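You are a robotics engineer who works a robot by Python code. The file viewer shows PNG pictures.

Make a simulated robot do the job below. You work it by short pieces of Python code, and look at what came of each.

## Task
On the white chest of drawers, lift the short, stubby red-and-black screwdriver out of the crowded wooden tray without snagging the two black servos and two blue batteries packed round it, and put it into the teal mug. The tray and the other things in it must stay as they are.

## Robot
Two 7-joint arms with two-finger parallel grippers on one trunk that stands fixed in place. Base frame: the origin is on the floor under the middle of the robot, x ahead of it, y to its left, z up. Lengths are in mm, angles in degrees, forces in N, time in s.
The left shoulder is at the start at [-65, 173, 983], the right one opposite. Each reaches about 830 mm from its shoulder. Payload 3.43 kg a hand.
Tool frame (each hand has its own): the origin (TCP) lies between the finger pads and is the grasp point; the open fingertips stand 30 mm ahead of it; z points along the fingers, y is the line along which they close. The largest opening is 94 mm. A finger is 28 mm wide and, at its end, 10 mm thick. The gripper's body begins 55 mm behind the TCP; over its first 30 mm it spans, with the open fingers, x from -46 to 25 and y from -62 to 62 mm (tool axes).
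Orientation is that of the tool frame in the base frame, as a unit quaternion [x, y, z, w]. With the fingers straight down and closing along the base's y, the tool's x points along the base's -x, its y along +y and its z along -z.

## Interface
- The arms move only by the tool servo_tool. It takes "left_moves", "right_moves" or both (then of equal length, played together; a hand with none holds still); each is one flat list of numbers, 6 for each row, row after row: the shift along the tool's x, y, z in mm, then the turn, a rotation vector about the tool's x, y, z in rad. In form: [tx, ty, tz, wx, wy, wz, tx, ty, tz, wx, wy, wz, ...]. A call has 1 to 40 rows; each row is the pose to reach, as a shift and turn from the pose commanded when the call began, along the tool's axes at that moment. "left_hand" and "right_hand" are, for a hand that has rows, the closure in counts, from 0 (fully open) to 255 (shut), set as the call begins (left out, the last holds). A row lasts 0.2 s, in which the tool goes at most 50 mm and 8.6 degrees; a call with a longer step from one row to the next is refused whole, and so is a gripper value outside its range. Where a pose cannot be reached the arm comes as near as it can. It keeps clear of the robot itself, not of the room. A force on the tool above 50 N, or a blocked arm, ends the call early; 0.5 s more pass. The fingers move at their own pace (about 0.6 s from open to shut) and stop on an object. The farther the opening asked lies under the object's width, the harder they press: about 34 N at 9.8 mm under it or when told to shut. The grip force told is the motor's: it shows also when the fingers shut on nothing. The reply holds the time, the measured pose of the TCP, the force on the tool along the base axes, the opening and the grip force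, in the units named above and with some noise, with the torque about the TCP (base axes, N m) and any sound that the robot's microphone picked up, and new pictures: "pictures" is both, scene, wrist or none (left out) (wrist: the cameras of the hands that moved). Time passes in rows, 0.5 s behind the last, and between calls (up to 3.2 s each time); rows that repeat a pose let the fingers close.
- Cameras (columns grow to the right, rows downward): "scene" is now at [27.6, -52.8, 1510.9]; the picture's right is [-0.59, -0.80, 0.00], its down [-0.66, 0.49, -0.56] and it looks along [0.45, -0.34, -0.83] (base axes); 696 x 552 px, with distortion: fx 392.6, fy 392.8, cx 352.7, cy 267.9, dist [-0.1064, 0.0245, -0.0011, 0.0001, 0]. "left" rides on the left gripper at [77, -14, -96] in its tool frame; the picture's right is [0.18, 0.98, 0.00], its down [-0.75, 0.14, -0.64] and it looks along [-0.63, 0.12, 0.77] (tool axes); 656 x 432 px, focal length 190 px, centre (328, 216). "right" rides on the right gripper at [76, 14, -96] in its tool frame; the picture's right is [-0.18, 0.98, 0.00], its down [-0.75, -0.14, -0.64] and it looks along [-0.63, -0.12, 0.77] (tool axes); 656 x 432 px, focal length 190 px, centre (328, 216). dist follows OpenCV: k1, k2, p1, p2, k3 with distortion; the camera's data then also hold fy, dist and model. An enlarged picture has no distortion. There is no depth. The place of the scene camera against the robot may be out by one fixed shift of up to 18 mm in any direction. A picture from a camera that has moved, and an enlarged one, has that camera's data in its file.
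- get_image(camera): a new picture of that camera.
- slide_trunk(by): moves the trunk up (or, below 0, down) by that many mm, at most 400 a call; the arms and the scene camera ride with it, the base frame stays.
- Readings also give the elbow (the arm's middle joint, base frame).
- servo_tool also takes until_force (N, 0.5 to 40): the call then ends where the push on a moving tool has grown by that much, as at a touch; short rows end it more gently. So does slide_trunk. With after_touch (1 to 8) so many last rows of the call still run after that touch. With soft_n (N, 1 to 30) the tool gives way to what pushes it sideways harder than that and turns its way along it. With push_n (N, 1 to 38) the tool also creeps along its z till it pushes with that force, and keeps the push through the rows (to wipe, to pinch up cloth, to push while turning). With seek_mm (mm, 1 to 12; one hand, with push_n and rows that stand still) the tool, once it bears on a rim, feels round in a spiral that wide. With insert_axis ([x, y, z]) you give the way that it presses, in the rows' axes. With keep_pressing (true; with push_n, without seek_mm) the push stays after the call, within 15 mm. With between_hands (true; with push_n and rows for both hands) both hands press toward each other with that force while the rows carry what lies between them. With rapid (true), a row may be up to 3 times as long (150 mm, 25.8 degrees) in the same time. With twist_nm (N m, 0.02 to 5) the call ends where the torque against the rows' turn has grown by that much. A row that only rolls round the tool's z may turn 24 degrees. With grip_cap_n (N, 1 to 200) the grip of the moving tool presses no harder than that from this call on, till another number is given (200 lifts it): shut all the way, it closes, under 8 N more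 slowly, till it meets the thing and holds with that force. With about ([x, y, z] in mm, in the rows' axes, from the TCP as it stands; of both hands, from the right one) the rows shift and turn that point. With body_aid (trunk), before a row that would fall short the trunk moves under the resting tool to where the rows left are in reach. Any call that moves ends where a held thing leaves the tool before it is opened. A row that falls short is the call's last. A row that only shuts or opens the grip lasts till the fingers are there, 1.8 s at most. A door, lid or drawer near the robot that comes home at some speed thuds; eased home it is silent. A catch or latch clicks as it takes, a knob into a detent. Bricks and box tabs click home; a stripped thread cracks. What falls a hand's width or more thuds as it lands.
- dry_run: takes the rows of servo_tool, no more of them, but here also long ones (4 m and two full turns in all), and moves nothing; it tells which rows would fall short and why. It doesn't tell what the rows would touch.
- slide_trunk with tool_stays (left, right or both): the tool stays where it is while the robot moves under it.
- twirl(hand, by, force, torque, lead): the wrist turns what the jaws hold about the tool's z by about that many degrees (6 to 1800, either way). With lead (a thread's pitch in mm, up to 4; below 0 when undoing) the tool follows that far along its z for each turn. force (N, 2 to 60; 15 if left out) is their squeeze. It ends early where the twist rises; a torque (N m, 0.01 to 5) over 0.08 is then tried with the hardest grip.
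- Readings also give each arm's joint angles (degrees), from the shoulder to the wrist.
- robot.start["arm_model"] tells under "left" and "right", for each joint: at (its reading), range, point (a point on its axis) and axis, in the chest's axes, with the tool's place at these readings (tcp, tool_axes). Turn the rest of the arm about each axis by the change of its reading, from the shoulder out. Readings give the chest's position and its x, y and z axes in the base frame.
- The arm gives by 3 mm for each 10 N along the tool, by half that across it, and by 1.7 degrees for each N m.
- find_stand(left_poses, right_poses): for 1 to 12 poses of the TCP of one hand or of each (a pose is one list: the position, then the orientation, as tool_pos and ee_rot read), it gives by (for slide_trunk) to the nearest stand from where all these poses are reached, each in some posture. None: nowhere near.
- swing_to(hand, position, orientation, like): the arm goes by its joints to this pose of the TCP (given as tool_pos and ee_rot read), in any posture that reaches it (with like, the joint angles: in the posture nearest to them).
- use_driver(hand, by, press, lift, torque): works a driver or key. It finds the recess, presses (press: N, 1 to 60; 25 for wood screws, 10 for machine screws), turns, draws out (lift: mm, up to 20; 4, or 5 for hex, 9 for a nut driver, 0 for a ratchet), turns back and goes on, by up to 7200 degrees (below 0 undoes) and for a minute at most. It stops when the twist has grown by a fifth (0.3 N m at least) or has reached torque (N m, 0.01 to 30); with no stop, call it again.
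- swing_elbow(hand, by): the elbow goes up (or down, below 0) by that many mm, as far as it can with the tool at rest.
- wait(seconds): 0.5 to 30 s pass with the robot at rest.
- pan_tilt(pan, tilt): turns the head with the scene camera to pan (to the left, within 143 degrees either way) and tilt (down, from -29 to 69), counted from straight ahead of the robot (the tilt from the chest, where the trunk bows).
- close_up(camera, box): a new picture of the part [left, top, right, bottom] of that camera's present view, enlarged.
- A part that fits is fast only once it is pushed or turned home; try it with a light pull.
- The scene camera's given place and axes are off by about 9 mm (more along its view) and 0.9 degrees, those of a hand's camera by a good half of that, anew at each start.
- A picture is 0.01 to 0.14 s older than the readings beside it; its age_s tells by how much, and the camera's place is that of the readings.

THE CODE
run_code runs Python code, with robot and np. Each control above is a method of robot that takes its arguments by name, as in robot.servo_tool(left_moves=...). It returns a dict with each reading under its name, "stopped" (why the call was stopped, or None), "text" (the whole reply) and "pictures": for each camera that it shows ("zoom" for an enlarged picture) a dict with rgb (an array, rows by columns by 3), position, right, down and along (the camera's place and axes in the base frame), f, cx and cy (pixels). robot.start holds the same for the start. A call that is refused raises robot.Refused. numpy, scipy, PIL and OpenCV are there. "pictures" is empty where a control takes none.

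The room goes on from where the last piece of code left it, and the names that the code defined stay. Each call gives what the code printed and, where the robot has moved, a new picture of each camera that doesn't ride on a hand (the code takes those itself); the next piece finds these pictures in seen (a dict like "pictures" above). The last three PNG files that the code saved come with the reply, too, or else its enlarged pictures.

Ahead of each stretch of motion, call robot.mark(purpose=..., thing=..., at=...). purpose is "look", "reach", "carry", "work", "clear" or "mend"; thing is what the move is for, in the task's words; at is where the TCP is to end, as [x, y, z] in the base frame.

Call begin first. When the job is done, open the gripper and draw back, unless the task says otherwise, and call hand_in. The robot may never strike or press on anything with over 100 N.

Request:
begin()

```text
The code runs in /workdir/runs/start0.
time: 0.0
left_tool_pos: [293.3, -52.2, 1141.3]
left_ee_rot: [0.0, 1.0, 0.0, 0.0]
left_ft_force: [-0.5, -0.6, -0.7]
left_ft_torque: [0.02, 0.01, 0.01]
left_opening: 94.1
left_gripper_force: 0.1
left_joint angles: [-54.0, 24.1, -5.9, 67.0, -17.8, 97.7, 45.7]
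left_elbow: [84.7, 148.0, 1272.8]
right_tool_pos: [237.6, -357.9, 1129.0]
right_ee_rot: [0.0, 1.0, 0.001, 0.0]
right_ft_force: [-0.5, -1.8, 0.1]
right_ft_torque: [0.0, -0.02, 0.01]
right_opening: 93.8
right_gripper_force: 0.0
right_joint angles: [18.9, -12.1, 7.4, 87.1, -16.0, 91.5, -15.4]
right_elbow: [-46.6, -269.0, 1292.3]
trunk travel left (down, up): [-262.0, 74.0]
chest position: [-94.8, 0.6, 985.9]
chest axes: [[0.9877, 0.0002, -0.1567], [-0.0002, 1.0, 0.0], [0.1567, 0.0, 0.9877]]
head pan, tilt: [-36.4, 55.6]
at 0 s; pictures: scene
```

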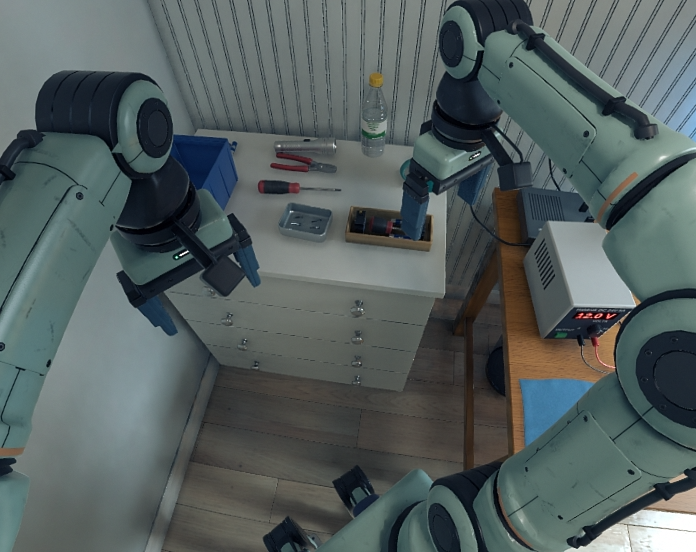

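```python
from PIL import Image
import json
print(robot.start.keys())
print(robot.start['text'])
print(robot.start['arm_model'])
def save(p,name,scale=1):
    im=Image.fromarray(np.asarray(p['rgb']).astype('uint8'))
    if scale!=1: im=im.resize((int(im.width*scale),int(im.height*scale)),Image.LANCZOS)
    im.save(name)
def info(p):
    return {k:v for k,v in p.items() if k!='rgb'}
s0=robot.start['pictures']['scene'];print(info(s0))
z=robot.close_up(camera='scene',box=[330,150,460,270]); z0=z['pictures']['zoom'];print(info(z0), z0['rgb'].shape);save(z0,'z0.png')
r=robot.get_image(camera='right'); r0=r['pictures']['right'];print(info(r0));save(r0,'r0.png',2)
l=robot.get_image(camera='left'); l0=l['pictures']['left'];print(info(l0));save(l0,'l0.png',2)
```

```text
dict_keys(['stopped', 'text', 'time', 'left_tool_pos', 'left_ee_rot', 'left_ft_force', 'left_ft_torque', 'left_opening', 'left_gripper_force', 'left_joint angles', 'left_elbow', 'right_tool_pos', 'right_ee_rot', 'right_ft_force', 'right_ft_torque', 'right_opening', 'right_gripper_force', 'right_joint angles', 'right_elbow', 'trunk travel left (down, up)', 'chest position', 'chest axes', 'head pan, tilt', 'pictures', 'arm_model'])
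time: 0.0
left_tool_pos: [293.3, -52.2, 1141.3]
left_ee_rot: [0.0, 1.0, 0.0, 0.0]
left_ft_force: [-0.5, -0.6, -0.7]
left_ft_torque: [0.02, 0.01, 0.01]
left_opening: 94.1
left_gripper_force: 0.1
left_joint angles: [-54.0, 24.1, -5.9, 67.0, -17.8, 97.7, 45.7]
left_elbow: [84.7, 148.0, 1272.8]
right_tool_pos: [237.6, -357.9, 1129.0]
right_ee_rot: [0.0, 1.0, 0.001, 0.0]
right_ft_force: [-0.5, -1.8, 0.1]
right_ft_torque: [0.0, -0.02, 0.01]
right_opening: 93.8
right_gripper_force: 0.0
right_joint angles: [18.9, -12.1, 7.4, 87.1, -16.0, 91.5, -15.4]
right_elbow: [-46.6, -269.0, 1292.3]
trunk travel left (down, up): [-262.0, 74.0]
chest position: [-94.8, 0.6, 985.9]
chest axes: [[0.9877, 0.0002, -0.1567], [-0.0002, 1.0, 0.0], [0.1567, 0.0, 0.9877]]
head pan, tilt: [-36.4, 55.6]
{'left': {'at': [-53.96, 24.11, -5.94, 66.98, -17.76, 97.66, 45.73], 'range': [[-129.0, 129.0], [-84.0, 118.0], [-147.0, 147.0], [2.0, 147.0], [-164.0, 164.0], [-115.0, 115.0], [-172.0, 172.0]], 'point': [[30.0, 119.2, -148.5], [30.0, 173.4, 0.0], [53.2, 173.7, 93.9], [129.4, 146.9, 307.6], [191.8, 90.2, 364.3], [325.9, -53.3, 413.0], [336.9, -53.4, 343.9]], 'axis': [[0.0, 0.3429, 0.9394], [0.8086, 0.5527, -0.2018], [-0.2404, -0.0027, -0.9707], [0.7487, 0.636, -0.1872], [-0.6626, 0.7092, -0.2407], [0.7068, 0.6985, 0.1122], [-0.1571, 0.0004, 0.9876]], 'slides': [False, False, False, False, False, False, False], 'tcp': [358.1, -53.4, 210.6], 'tool_axes': [[-0.9876, -0.0005, -0.1571], [-0.0004, 1.0, -0.0005], [0.1571, -0.0004, -0.9876]]}, 'right': {'at': [18.86, -12.14, 7.37, 87.14, -15.96, 91.49, -15.38], 'range': [[-129.0, 129.0], [-84.0, 118.0], [-147.0, 147.0], [2.0, 147.0], [-164.0, 164.0], [-115.0, 115.0], [-172.0, 172.0]], 'point': [[30.0, -119.2, -148.5], [30.0, -173.4, 0.0], [10.8, -199.7, 91.1], [-0.1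, -269.9, 308.2], [81.4, -304.3, 358.2], [273.2, -357.9, 394.0], [284.2, -357.9, 324.9]], 'axis': [[0.0, 0.3429, -0.9394], [0.3233, 0.8889, 0.3245], [-0.199, -0.2714, 0.9417], [0.2018, 0.9289, 0.3104], [0.9479, -0.265, 0.1769], [0.2619, 0.9642, 0.0416], [0.1569, 0.0, -0.9876]], 'slides': [False, False, False, False, False, False, False], 'tcp': [305.4, -357.9, 191.5], 'tool_axes': [[-0.9876, -0.0001, -0.1569], [-0.0001, 1.0, 0.0], [0.1569, 0.0, -0.9876]]}}
{'position': array([  27.6,  -52.8, 1510.9]), 'right': array([-0.5937, -0.8047,  0.    ]), 'down': array([-0.6639,  0.4899, -0.565 ]), 'along': array([ 0.4546, -0.3355, -0.8251]), 'f': 392.6, 'cx': 352.7, 'cy': 267.9, 'fy': 392.8, 'dist': array([-1.064e-01,  2.450e-02, -1.100e-03,  1.000e-04,  0.000e+00]), 'model': 'radial', 'age_s': 0.109}
{'position': array([  27.6,  -52.8, 1510.9]), 'right': array([-0.5937, -0.8047,  0.    ]), 'down': array([-0.6639,  0.4899, -0.565 ]), 'along': array([ 0.4546, -0.3355, -0.8251]), 'f': 1767.9, 'cx': 153.7, 'cy': 539.3, 'age_s': 0.109} (549, 696, 3)
{'position': array([ 161.1, -344.8, 1224.9]), 'right': array([ 0.1844,  0.9829, -0.0017]), 'down': array([ 0.7536, -0.1403,  0.6422]), 'along': array([ 0.6309, -0.1196, -0.7666]), 'f': 190.3, 'cx': 328.0, 'cy': 216.0, 'age_s': 0.105}
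{'position': array([ 215.8,  -67.3, 1236. ]), 'right': array([-1.835e-01,  9.830e-01, -4.000e-04]), 'down': array([0.7535, 0.1409, 0.6421]), 'along': array([ 0.6313,  0.1175, -0.7665]), 'f': 190.3, 'cx': 328.0, 'cy': 216.0, 'age_s': 0.119}
at 0 s; pictures: z0.png, r0.png, l0.png
```

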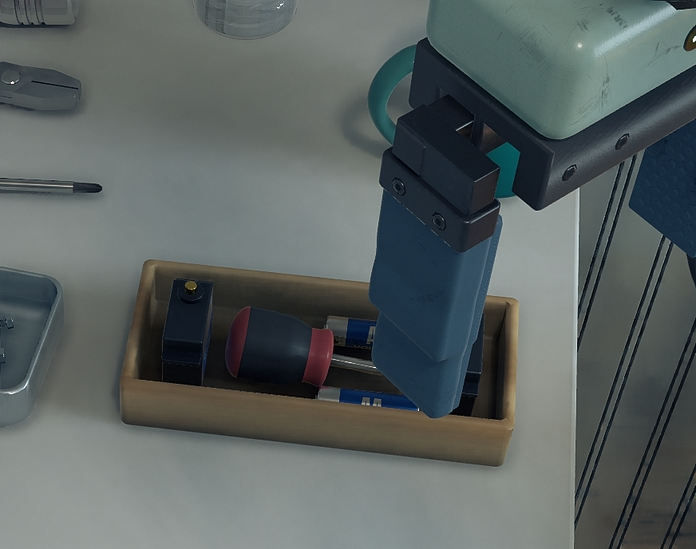

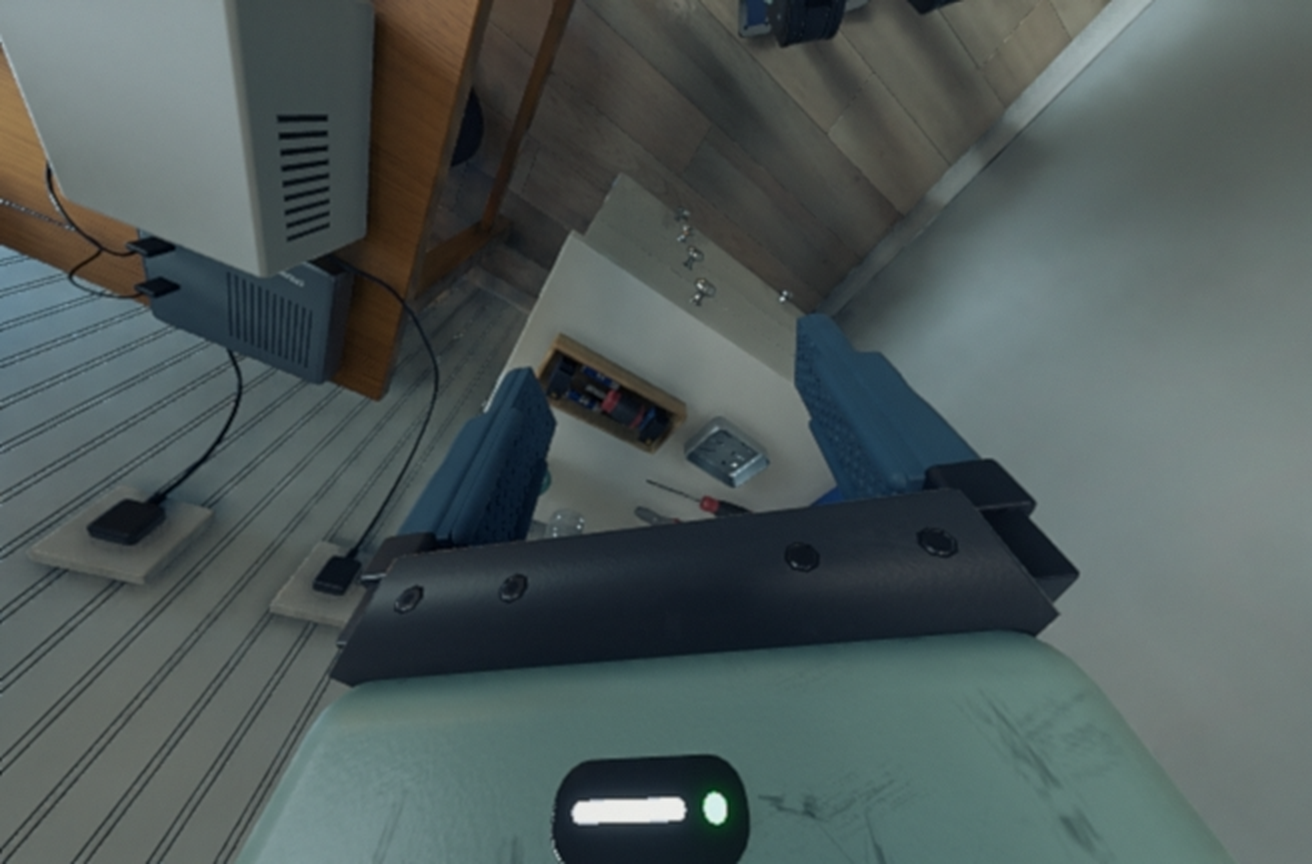

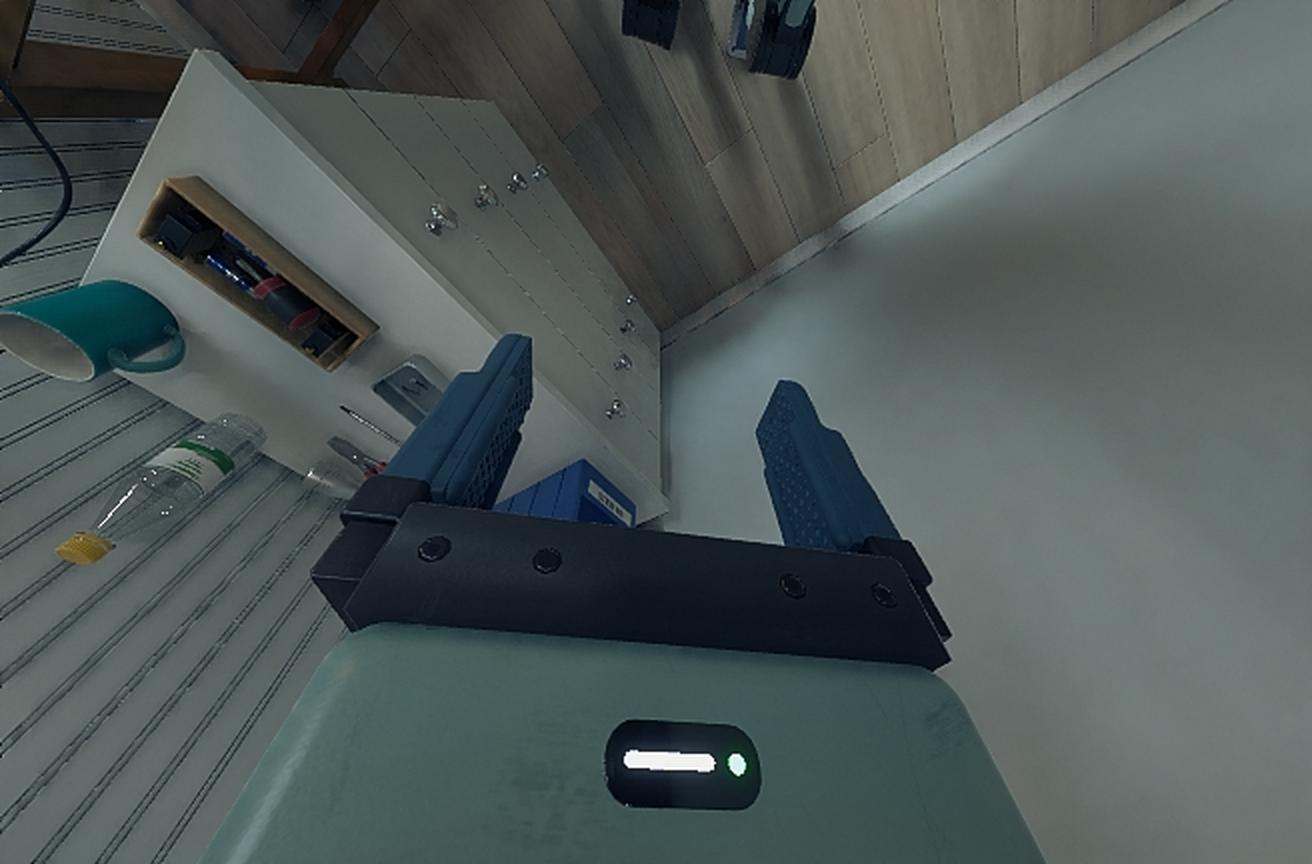

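```python
zr=robot.close_up(camera='right',box=[255,155,365,235])['pictures']['zoom'];print(info(zr), zr['rgb'].shape);save(zr,'zr.png',2)
zl=robot.close_up(camera='left',box=[55,80,205,195])['pictures']['zoom'];print(info(zl), zl['rgb'].shape);save(zl,'zl.png',2)
zs=robot.close_up(camera='scene',box=[332,180,448,272])['pictures']['zoom'];print(info(zs), zs['rgb'].shape);save(zs,'zs.png',2)
```

```text
{'position': array([ 161.1, -344.8, 1224.9]), 'right': array([ 0.1844,  0.9829, -0.0017]), 'down': array([ 0.7536, -0.1403,  0.6422]), 'along': array([ 0.6309, -0.1196, -0.7666]), 'f': 1027.5, 'cx': 425.2, 'cy': 329.4, 'age_s': 0.105} (432, 656, 3)
{'position': array([ 215.8,  -67.3, 1236. ]), 'right': array([-1.835e-01,  9.830e-01, -4.000e-04]), 'down': array([0.7535, 0.1409, 0.6421]), 'along': array([ 0.6313,  0.1175, -0.7665]), 'f': 714.8, 'cx': 1071.8, 'cy': 510.9, 'age_s': 0.119} (432, 656, 3)
{'position': array([  27.6,  -52.8, 1510.9]), 'right': array([-0.5937, -0.8047,  0.    ]), 'down': array([-0.6639,  0.4899, -0.565 ]), 'along': array([ 0.4546, -0.3355, -0.8251]), 'f': 2320.9, 'cx': 124.6, 'cy': 524.7, 'age_s': 0.109} (549, 696, 3)
at 0 s; pictures: zr.png, zl.png, zs.png
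```

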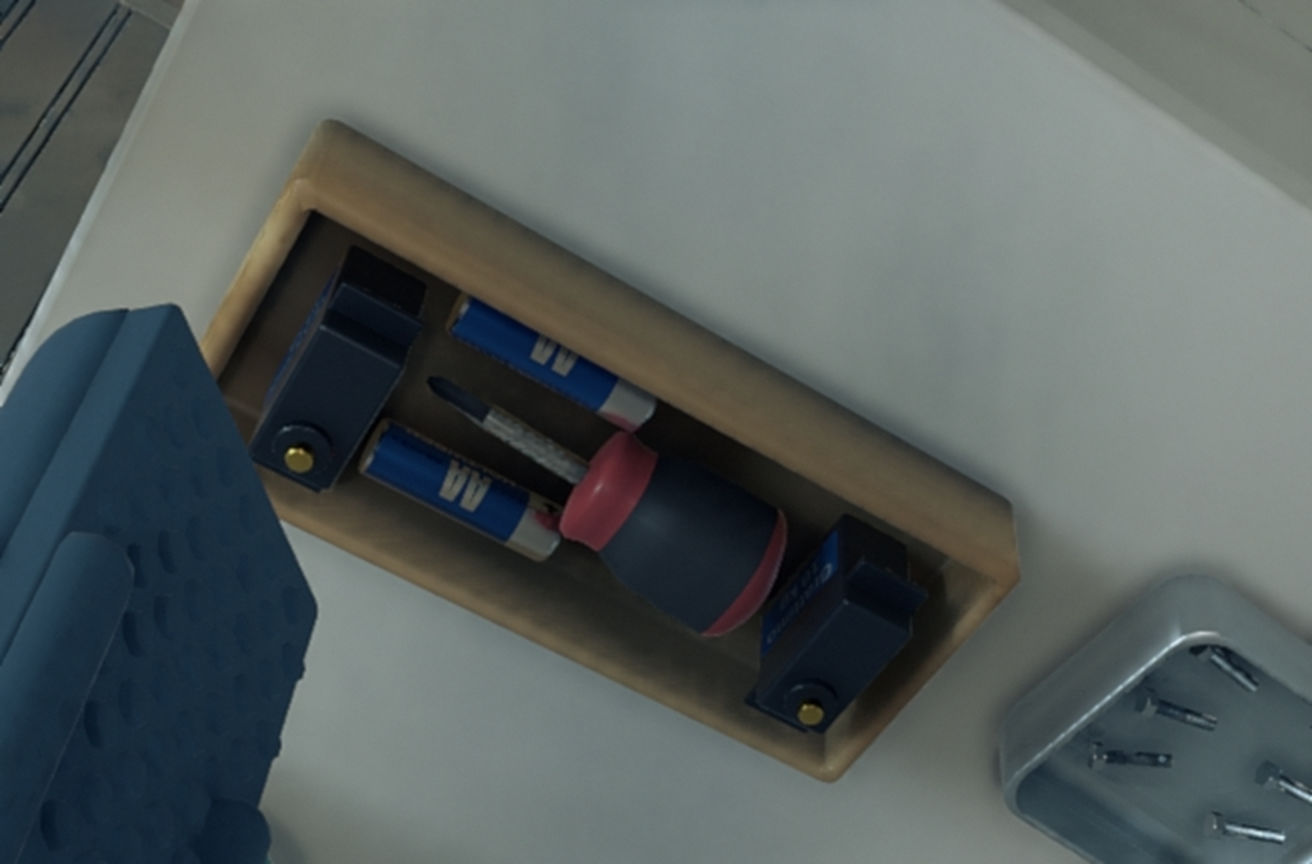

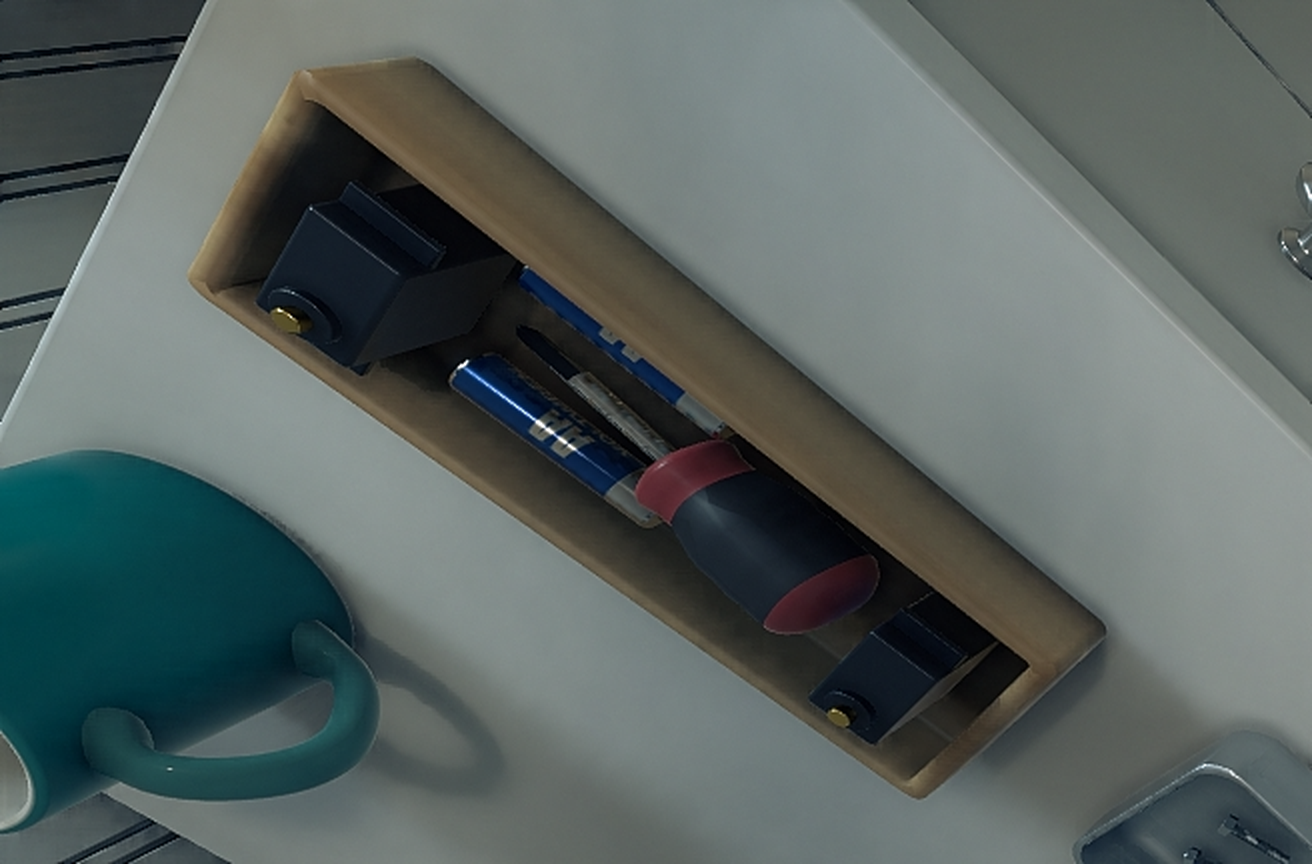

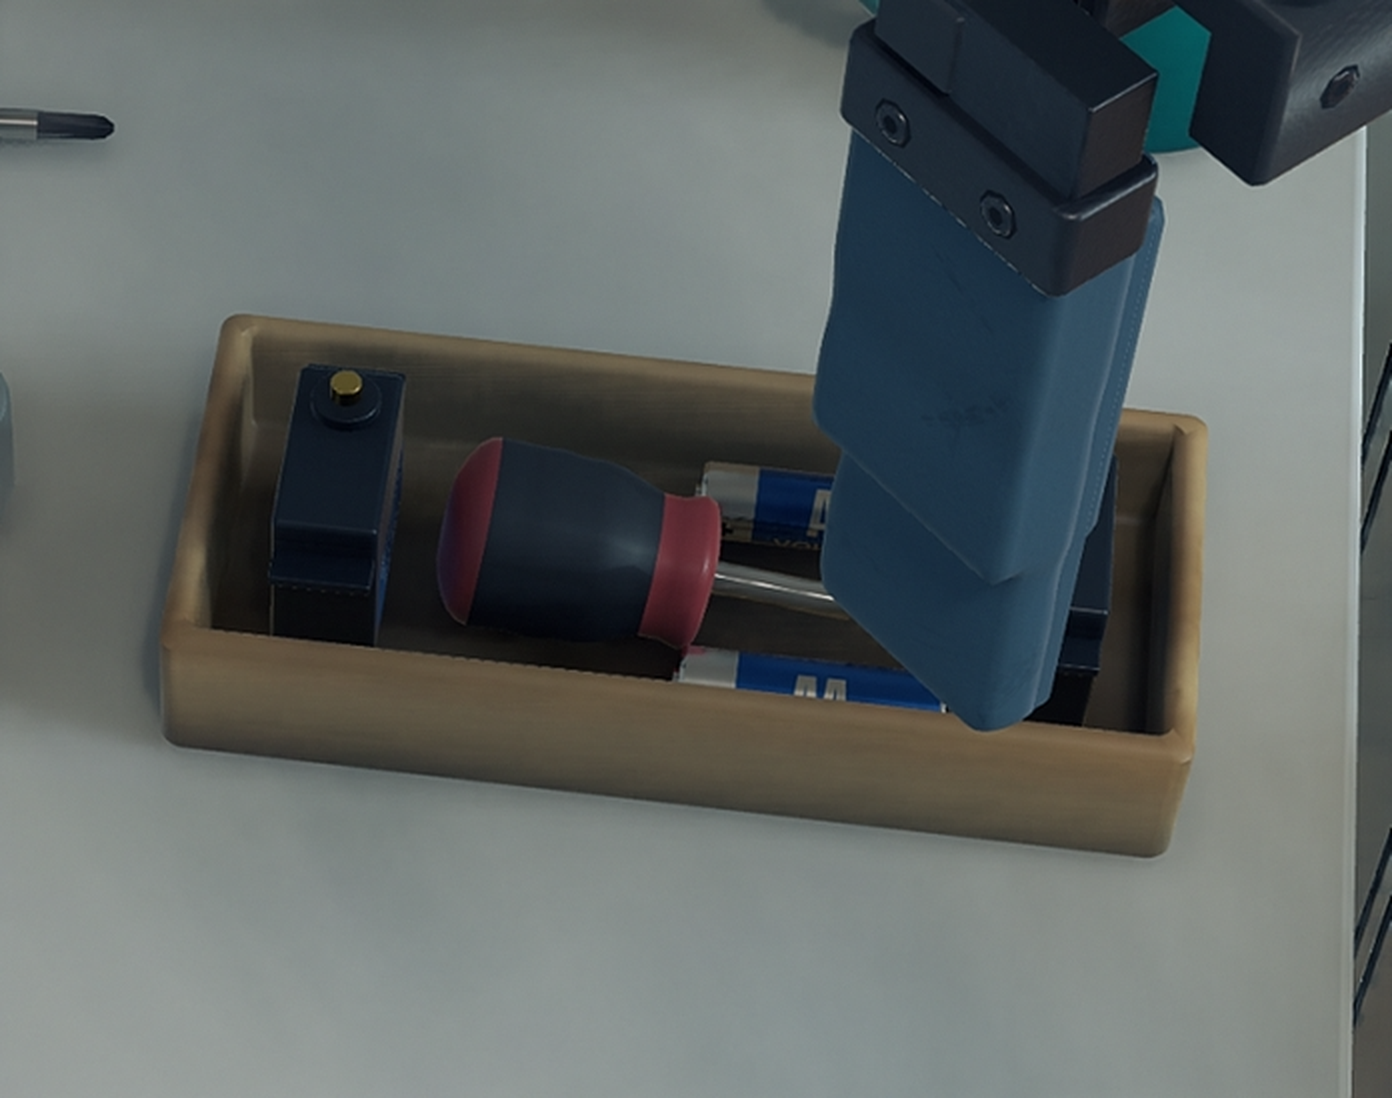

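```python
from scipy.spatial.transform import Rotation as Rot
np.set_printoptions(precision=2,suppress=True)
def ray(p,u,v,s=1):
    u=(u+0.5)/s-0.5; v=(v+0.5)/s-0.5
    d=np.array(p['along'])+np.array(p['right'])*(u-p['cx'])/p['f']+np.array(p['down'])*(v-p['cy'])/p.get('fy',p['f'])
    return np.array(p['position'],float),d/np.linalg.norm(d)
def tri(rays):
    A=np.zeros((3,3));b=np.zeros(3)
    for o,d in rays:
        M=np.eye(3)-np.outer(d,d);A+=M;b+=M@o
    x=np.linalg.solve(A,b)
    return x,np.array([np.linalg.norm(np.cross(x-o,d)) for o,d in rays])
def onz(p,u,v,z,s=1):
    o,d=ray(p,u,v,s);return o+d*(z-o[2])/d[2]
def proj(p,X,s=1):
    q=np.array(X,float)-p['position']
    a=q@p['along']
    return np.stack([(p['cx']+p['f']*(q@p['right'])/a+0.5)*s-0.5,(p['cy']+p['f']*(q@p['down'])/a+0.5)*s-0.5],-1)
pts={'gA':((810,713),(838,717),(346,383)),
'gB':((298,459),(286,320),None),
'FB':((832,781),(915,798),(228,316)),
'NB':((1020,580),(1055,675),(165,635)),
'NT':((295,180),(298,72),(1195,755)),
'FT':(None,(188,278),(1207,420)),
'NBb':((1012,503),(1106,628),(168,742)),
'NTb':((328,119),(422,58),(1165,855)),
'tip':((430,381),(518,328),None),
'NBi':((996,578),(1030,665),(210,627)),
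'NTi':((313,208),(322,104),(1165,735)),
}
for k,v in pts.items():
    rs=[ray(p,*uv,2) for p,uv in zip((zr,zl,zs),v) if uv]
    print(k,*tri(rs), '| RL', *(tri(rs[:2]) if v[0] else ['']))
zm=robot.close_up(camera='left',box=[0,125,110,205])['pictures']['zoom'];save(zm,'zm.png',2)
zs2=robot.close_up(camera='scene',box=[230,60,530,310])['pictures']['zoom'];save(zs2,'zs2.png',2)
```

```text
gA [ 494.81 -420.54  847.56] [ 6.88  4.35 11.2 ] | RL [ 490.75 -417.58  844.68] [1.22 1.22]
gB [ 398.15 -517.36  839.53] [0.78 0.78] | RL [ 398.15 -517.36  839.53] [0.78 0.78]
FB [ 535.6  -423.11  829.31] [ 7.05  4.33 11.36] | RL [ 530.6  -419.91  827.2 ] [1.24 1.24]
NB [ 477.03 -364.28  830.84] [ 7.42  3.92 10.97] | RL [ 474.8  -361.99  825.92] [2.15 2.15]
NT [ 344.38 -502.7   825.68] [ 6.78  4.93 11.13] | RL [ 342.57 -501.78  818.86] [1.69 1.69]
FT [ 414.69 -580.19  808.64] [8.22 8.22] | RL 
NBb [ 474.71 -363.69  801.9 ] [ 7.33  3.69 10.62] | RL [ 472.62 -361.95  796.57] [2.21 2.21]
NTb [ 344.49 -501.44  795.54] [ 6.42  5.48 11.25] | RL [ 343.09 -500.96  787.49] [1.4 1.4]
tip [ 404.03 -493.76  805.16] [1.19 1.19] | RL [ 404.03 -493.76  805.16] [1.19 1.19]
NBi [ 473.27 -370.25  832.74] [ 7.15  4.4  10.99] | RL [ 471.87 -367.61  827.32] [2.03 2.03]
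NTi [ 351.09 -501.26  825.69] [ 6.59  5.13 11.26] | RL [ 349.24 -500.13  819.03] [1.4 1.4]
at 0 s; pictures: zm.png, zs2.png
```

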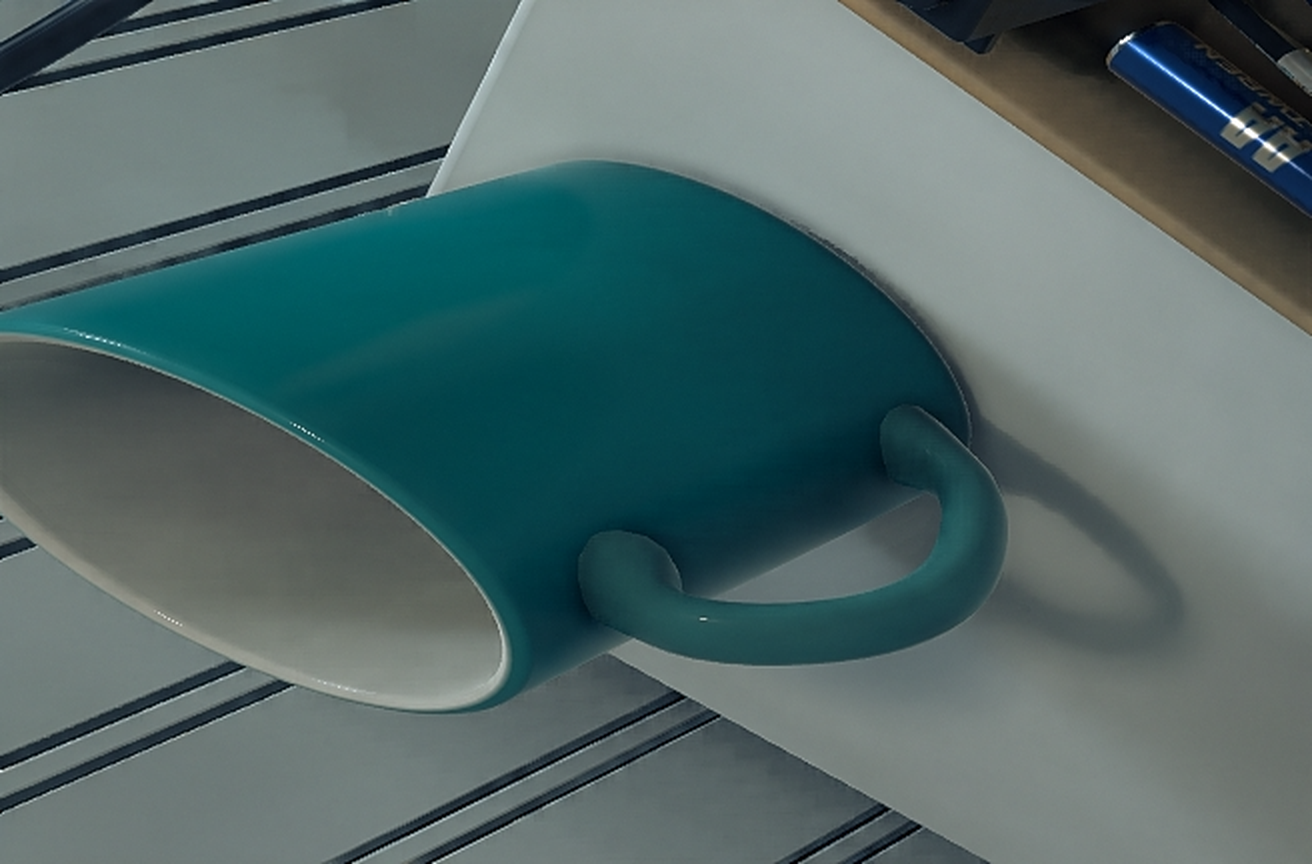

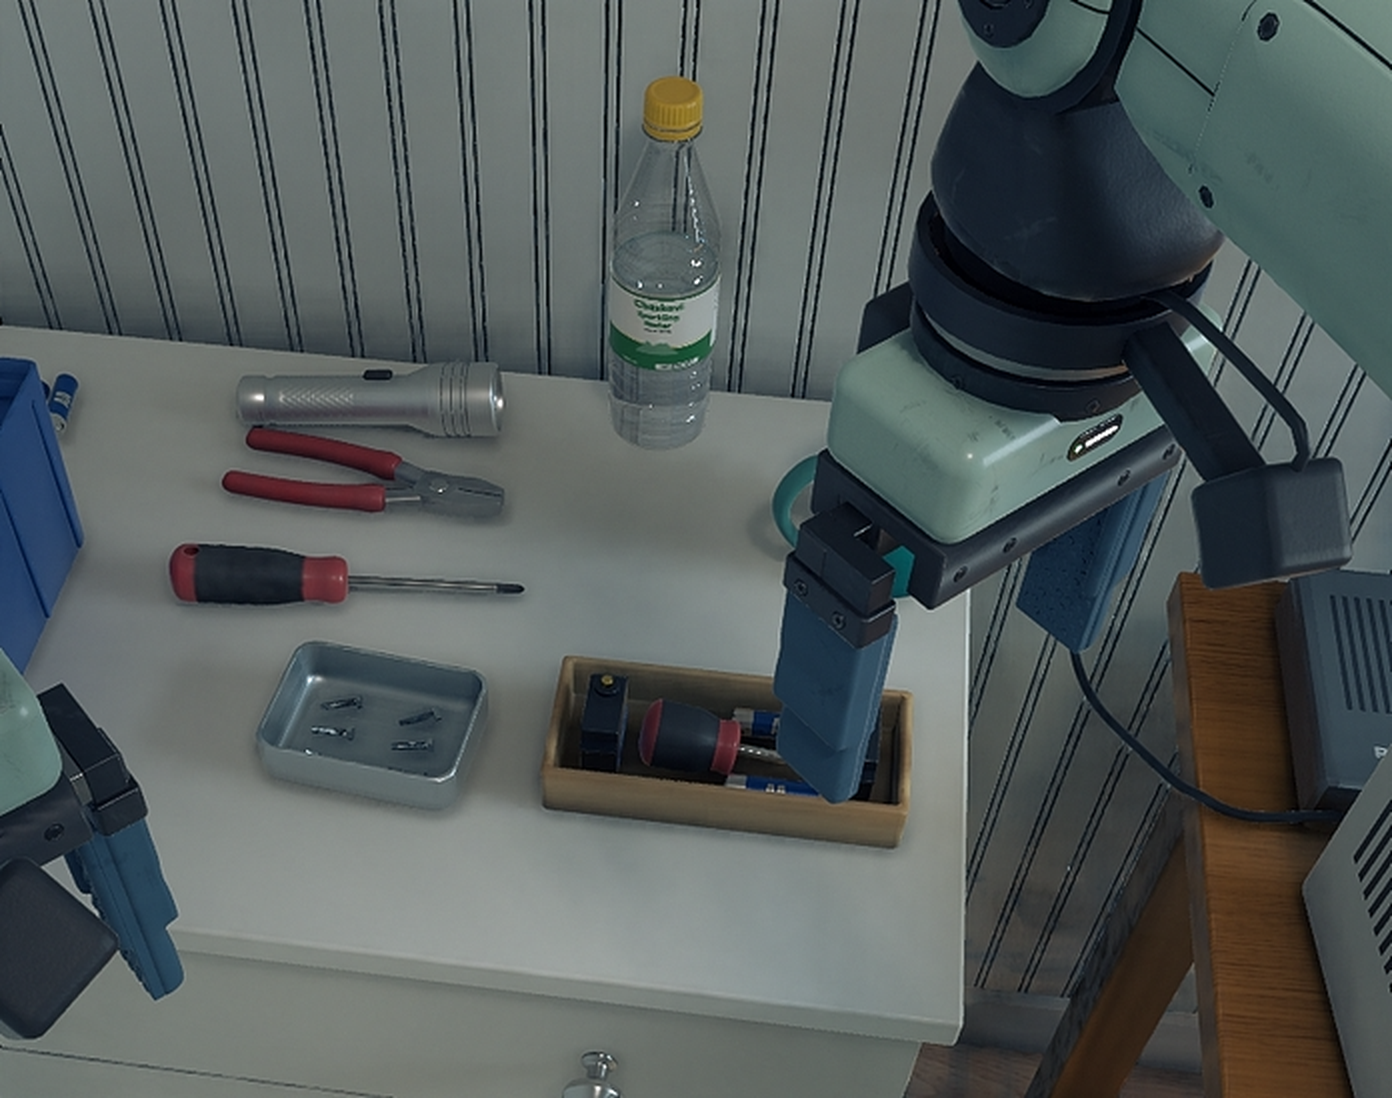

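```python
from scipy.optimize import least_squares
zt=793
for k,uv,zz in [('FB',(832,781),zt+32),('NB',(1020,580),zt+32),('NT',(295,180),zt+32),('NBi',(996,578),zt+33),('NTi',(313,208),zt+33),('FBi',(826,762),zt+33),
  ('h1',(781,510),zt+22),('h2',(702,634),zt+22),('butt',(765,592),zt+22),('c1',(628,432),zt+18),('c2',(562,533),zt+18),('tip',(430,381),zt+10),('b1',(372,445),zt+11),('b2',(553,535),zt+11)]:
    print(k,onz(zr,*uv,zz,2))
def circ(P):
    f=lambda c:np.linalg.norm(P[:,:2]-c[:2],axis=1)-c[2]
    r=least_squares(f,[*P[:,:2].mean(0),40]);return r.x,np.abs(r.fun).max()
base=[(600,160),(680,175),(780,217),(860,268),(920,325),(960,385),(970,430)]
print(circ(np.array([onz(zm,*uv,zt+1,2) for uv in base])))
rim=[(0,331),(100,347),(200,385),(300,438),(400,510),(470,578),(510,660),(480,702),(420,710),(320,693),(200,645),(100,590),(0,516)]
for h in (80,90,95,100,110):
    print(h,circ(np.array([onz(zm,*uv,zt+h,2) for uv in rim])))
zf=robot.close_up(camera='right',box=[170,140,550,330])['pictures']['zoom'];save(zf,'zf.png',2)
zf2=robot.close_up(camera='scene',box=[100,200,280,345])['pictures']['zoom'];save(zf2,'zf2.png',2)
```

```text
FB [ 530.96 -419.97  825.  ]
NB [ 472.82 -361.63  825.  ]
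NT [ 338.04 -498.82  825.  ]
NBi [ 470.35 -367.28  826.  ]
NTi [ 344.52 -496.97  826.  ]
FBi [ 522.98 -420.03  826.  ]
h1 [ 448.35 -416.8   815.  ]
h2 [ 483.07 -444.89  815.  ]
butt [ 472.61 -426.04  815.  ]
c1 [ 421.83 -448.93  811.  ]
c2 [ 448.05 -472.77  811.  ]
tip [ 403.93 -494.09  803.  ]
b1 [ 418.41 -513.54  804.  ]
b2 [ 453.09 -477.36  804.  ]
(array([ 507.76, -641.05,   36.66]), np.float64(0.417135988105251))
80 (array([ 521.08, -668.23,   40.19]), np.float64(0.8493376118888705))
90 (array([ 512.67, -651.67,   39.09]), np.float64(0.8259398814768417))
95 (array([ 508.47, -643.39,   38.53]), np.float64(0.8142410163015654))
100 (array([ 504.26, -635.12,   37.98]), np.float64(0.8025421513168283))
110 (array([ 495.85, -618.56,   36.87]), np.float64(0.7791444208277838))
at 0 s; pictures: zf.png, zf2.png
```

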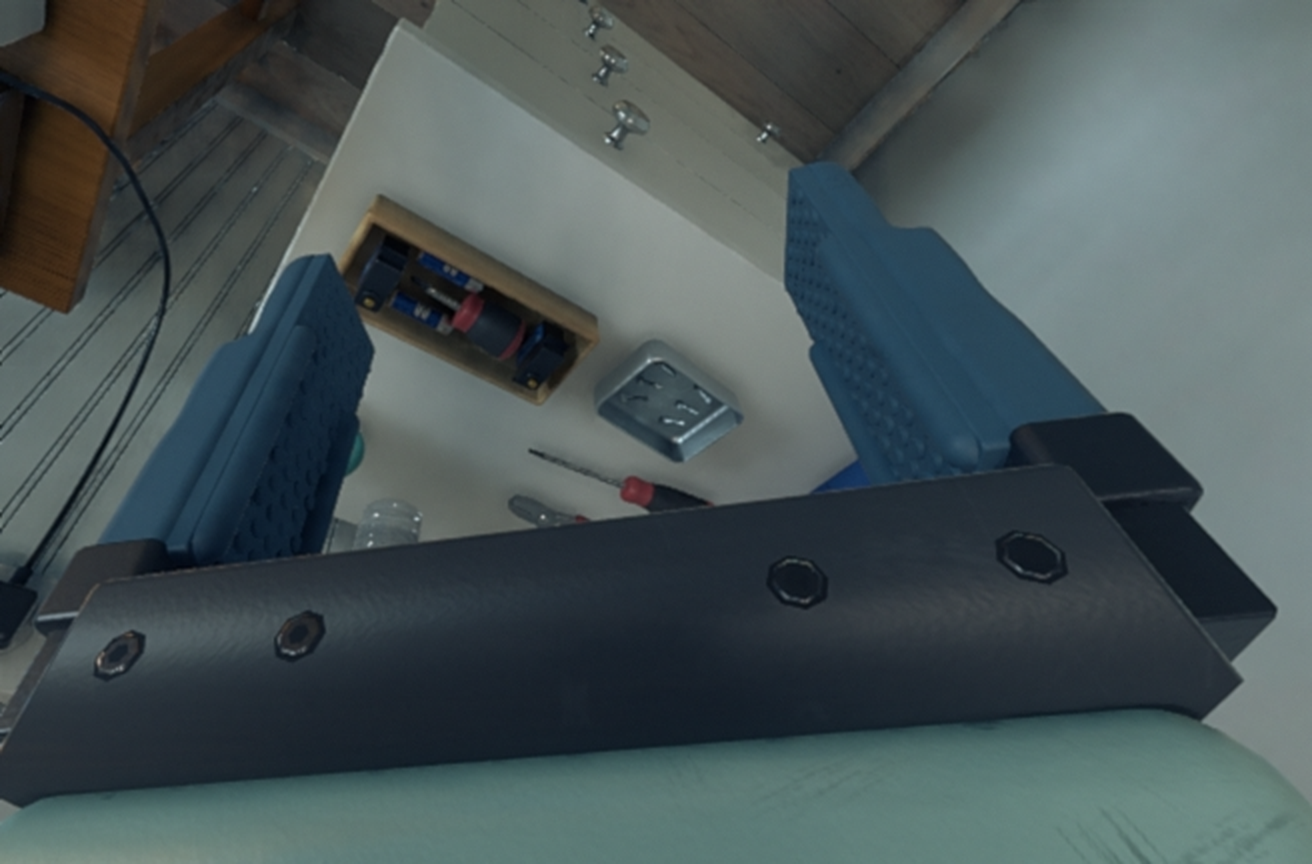

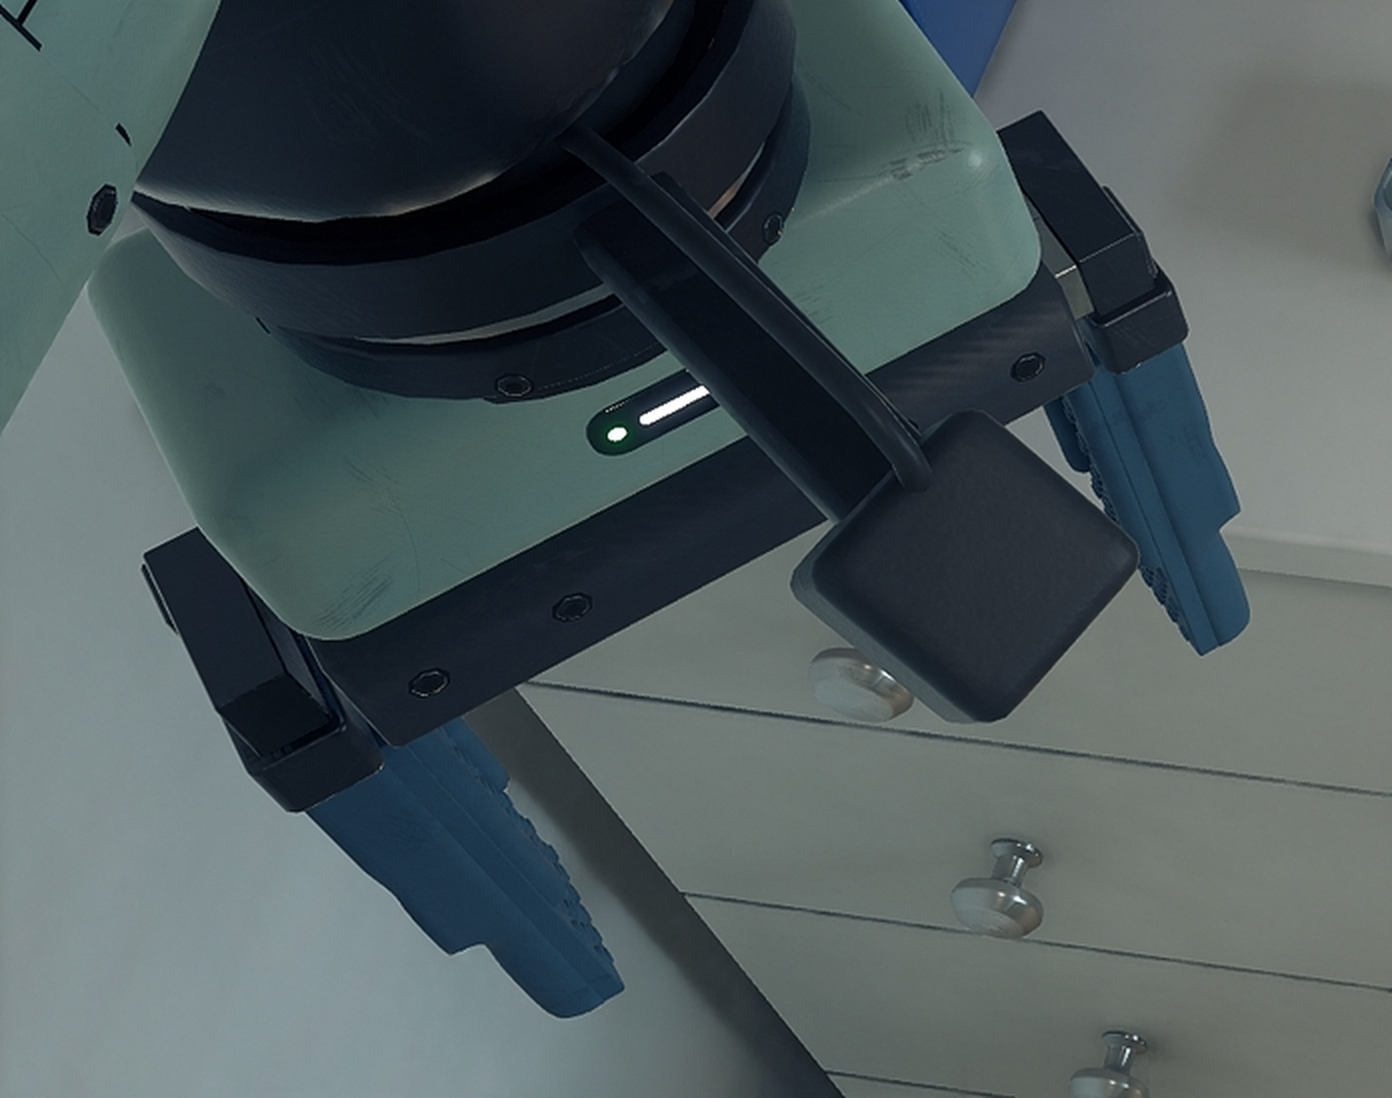

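```python
st=robot.start
def pose(r,h='right'): return np.array(r[h+'_tool_pos'],float),Rot.from_quat(r[h+'_ee_rot']).as_matrix()
P0,R0=pose(st)
def tool_ray(p,uv,s,P,R):
    o,d=ray(p,*uv,s);return R.T@(o-P),R.T@d
def tp(p,uv,ax,val,s=2,P=P0,R=R0):
    o,d=tool_ray(p,uv,s,P,R);return o+d*(val-o[ax])/d[ax]
print('cam in tool',R0.T@(zf['position']-P0))
for k,uv,ax,val in [('+tip near',(790,169),1,47),('+tip far',(785,285),1,47),('-tip near',(329,254),1,-47),('-tip far',(374,350),1,-47),
  ('+outer tip',(842,166),0,13),('+step in',(888,227),0,13),('+step out',(932,229),0,13),('+mid',(980,287),0,13),('+base',(1102,412),0,13),('pad2 far',(810,345),1,47),
  ('-outer tip',(292,262),0,13),('-step in',(249,335),0,13),('-step out',(220,347),0,13)]:
    print(k,tp(zf,uv,ax,val))
def Rtool(az,tilt):
    # az: azimuth of tool x when upright; tilt>0: tool z leans toward +x (hand leans back)
    a=np.radians(az);t=np.radians(tilt)
    h=np.array([np.cos(a),np.sin(a),0]);dn=np.array([0,0,-1.])
    z=dn*np.cos(t)+h*np.sin(t);x=h*np.cos(t)-dn*np.sin(t)
    return np.stack([x,np.cross(z,x),z],1)
def P7(P,R): return [*map(float,P),*map(float,Rot.from_matrix(R).as_quat())]
G=np.array([457,-440,815.])
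for t in (0,10,20,30):
    R=Rtool(226,t);Pg=G-R[:,2]*20
    print(t,robot.find_stand(right_poses=[P7(Pg,R),P7(Pg+[0,0,100],R)])['text'])
for az in (140,160,180):
  for t in (-30,-50):
    R=Rtool(az,t);Pg=np.array([508,-642,890.])-R[:,2]*20
    print(az,t,robot.find_stand(right_poses=[P7(Pg,R),P7(Pg+[0,0,100],R)])['text'])
```

```text
cam in tool [ 76.5   13.29 -95.87]
+tip near [20.75 47.   17.57]
+tip far [-3.78 47.   16.81]
-tip near [ 13.57 -47.    29.21]
-tip far [-14.05 -47.    29.83]
+outer tip [13.   61.1  30.79]
+step in [13.   60.38  5.6 ]
+step out [13.   66.34  2.85]
+mid [ 13.    65.64 -14.52]
+base [ 13.    66.37 -40.95]
pad2 far [-5.84 47.   -0.28]
-outer tip [ 13.   -55.96  29.54]
-step in [ 13.   -56.17   3.04]
-step out [ 13.   -61.05   0.5 ]
0 by: None
10 by: None
20 by: None
30 by: None
140 -30 by: None
140 -50 by: 0.0
160 -30 by: None
160 -50 by: None
180 -30 by: None
180 -50 by: None
at 0 s; pictures: scene
```

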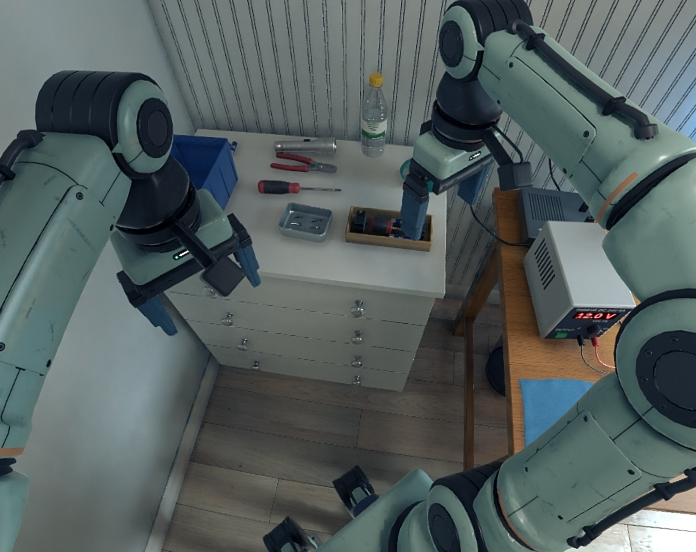

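```python
AM=st['arm_model']
def fk(q,h='right',rd=None,allp=False):
    rd=rd or st
    m=AM[h];Rm=np.eye(3);t=np.zeros(3);ps=[]
    for i in range(7):
        ax=np.array(m['axis'][i]);ax=ax/np.linalg.norm(ax);p=np.array(m['point'][i])
        ps.append(Rm@p+t)
        Ri=Rot.from_rotvec(ax*np.radians(q[i]-m['at'][i])).as_matrix()
        t=Rm@(p-Ri@p)+t;Rm=Rm@Ri
    C=np.array(rd['chest axes']).T;c=np.array(rd['chest position'])
    P=C@(Rm@np.array(m['tcp'])+t)+c;R=C@Rm@np.array(m['tool_axes']).T
    if allp: return P,R,np.array([C@p+c for p in ps])
    return P,R
print(fk(AM['right']['at'],allp=True))
def ik(P,R,q0,h='right',rd=None,w=0.002):
    rg=np.array(AM[h]['range'])
    def f(q):
        p,r=fk(q,h,rd);return np.r_[p-P,200*Rot.from_matrix(r@R.T).as_rotvec(),w*(q-q0)]
    r=least_squares(f,np.clip(q0,rg[:,0]+1,rg[:,1]-1),bounds=(rg[:,0],rg[:,1]))
    return r.x,np.linalg.norm(r.fun[:6])
q0=np.array(AM['right']['at'])
for t in (-15,0,10,20,30):
  for dz in (0,40,70,100):
    R=Rtool(226,t);Pg=G-R[:,2]*20+[0,0,dz]
    print(t,dz,*ik(Pg,R,q0),robot.find_stand(right_poses=[P7(Pg,R)])['text'])
```

```text
(array([ 236.92, -357.24, 1127.19]), array([[-1., -0.,  0.],
       [-0.,  1.,  0.],
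       [-0.,  0., -1.]]), array([[ -88.42, -118.59,  834.53],
       [ -65.13, -172.79,  981.2 ],
       [ -69.82, -199.1 , 1074.19],
       [ -46.55, -269.3 , 1290.32],
       [  41.79, -303.68, 1326.94],
       [ 236.85, -357.25, 1332.24],
       [ 236.89, -357.24, 1262.27]]))
-15 0 [ 37.61  39.75  19.18  59.06 -13.17  61.97 -71.07] 0.00013875244086709377 by: 0.0
-15 40 [ 36.18  36.9   18.45  56.67 -11.98  66.91 -70.86] 0.00014459275584229736 by: 0.0
-15 70 [ 34.96  35.32  17.92  53.88 -11.36  71.12 -70.64] 0.00015727120769515747 by: 0.0
-15 100 [ 33.58  34.31  17.45  50.04 -11.    75.82 -70.37] 0.0001831378497244653 by: 0.0
0 0 [ 27.01  43.43  11.5   51.45 -24.7   71.21 -62.2 ] 0.00019464943782037953 by: 0.0
0 40 [ 25.7   41.18  11.35  48.35 -24.    76.5  -63.  ] 0.00022741079577341466 by: None
0 70 [ 24.51  40.17  11.1   44.69 -23.61  81.07 -63.79] 0.0002741720507111121 by: None
0 100 [ 23.05  39.98  10.65  39.44 -23.35  86.35 -64.83] 0.00036395245099864887 by: None
10 0 [ 20.85  48.15   6.65  43.94 -30.89  79.   -59.04] 0.00030179526016343045 by: None
10 40 [ 19.51  46.28   6.48  40.27 -30.41  84.36 -60.64] 0.00036902261261369127 by: None
10 70 [ 18.26  45.82   6.    35.63 -30.04  89.17 -62.31] 0.000482628830552134 by: None
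10 100 [ 16.67  46.91   4.83  27.86 -29.53  95.3  -64.84] 0.0008271946927018958 by: None
20 0 [ 15.56  55.4    1.15  32.65 -35.42  88.15 -58.9 ] 0.0006050461435608051 by: None
20 40 [ 14.18  54.41   0.39  27.35 -34.93  93.86 -61.69] 0.000895879886839306 by: None
20 70 [ 12.85  58.32  -2.77  13.79 -32.96 102.03 -66.92] 0.02127472545834294 by: None
20 100 [ 11.57  56.04  -5.29  13.09 -31.33 103.97 -68.2 ] 4.502483217622511 by: None
30 0 [ 12.12  67.17  -5.05  13.09 -39.04  99.41 -63.23] 3.637963136852791 by: None
30 40 [ 10.66  63.7   -7.31  13.09 -37.62 102.13 -65.07] 5.877418052768217 by: None
30 70 [  9.62  61.1   -8.08  13.09 -37.59 104.01 -66.38] 8.766366222801436 by: None
30 100 [  8.83  58.48  -6.19  13.09 -40.12 105.87 -67.46] 12.69440348718503 by: None
at 0 s; pictures: scene
```

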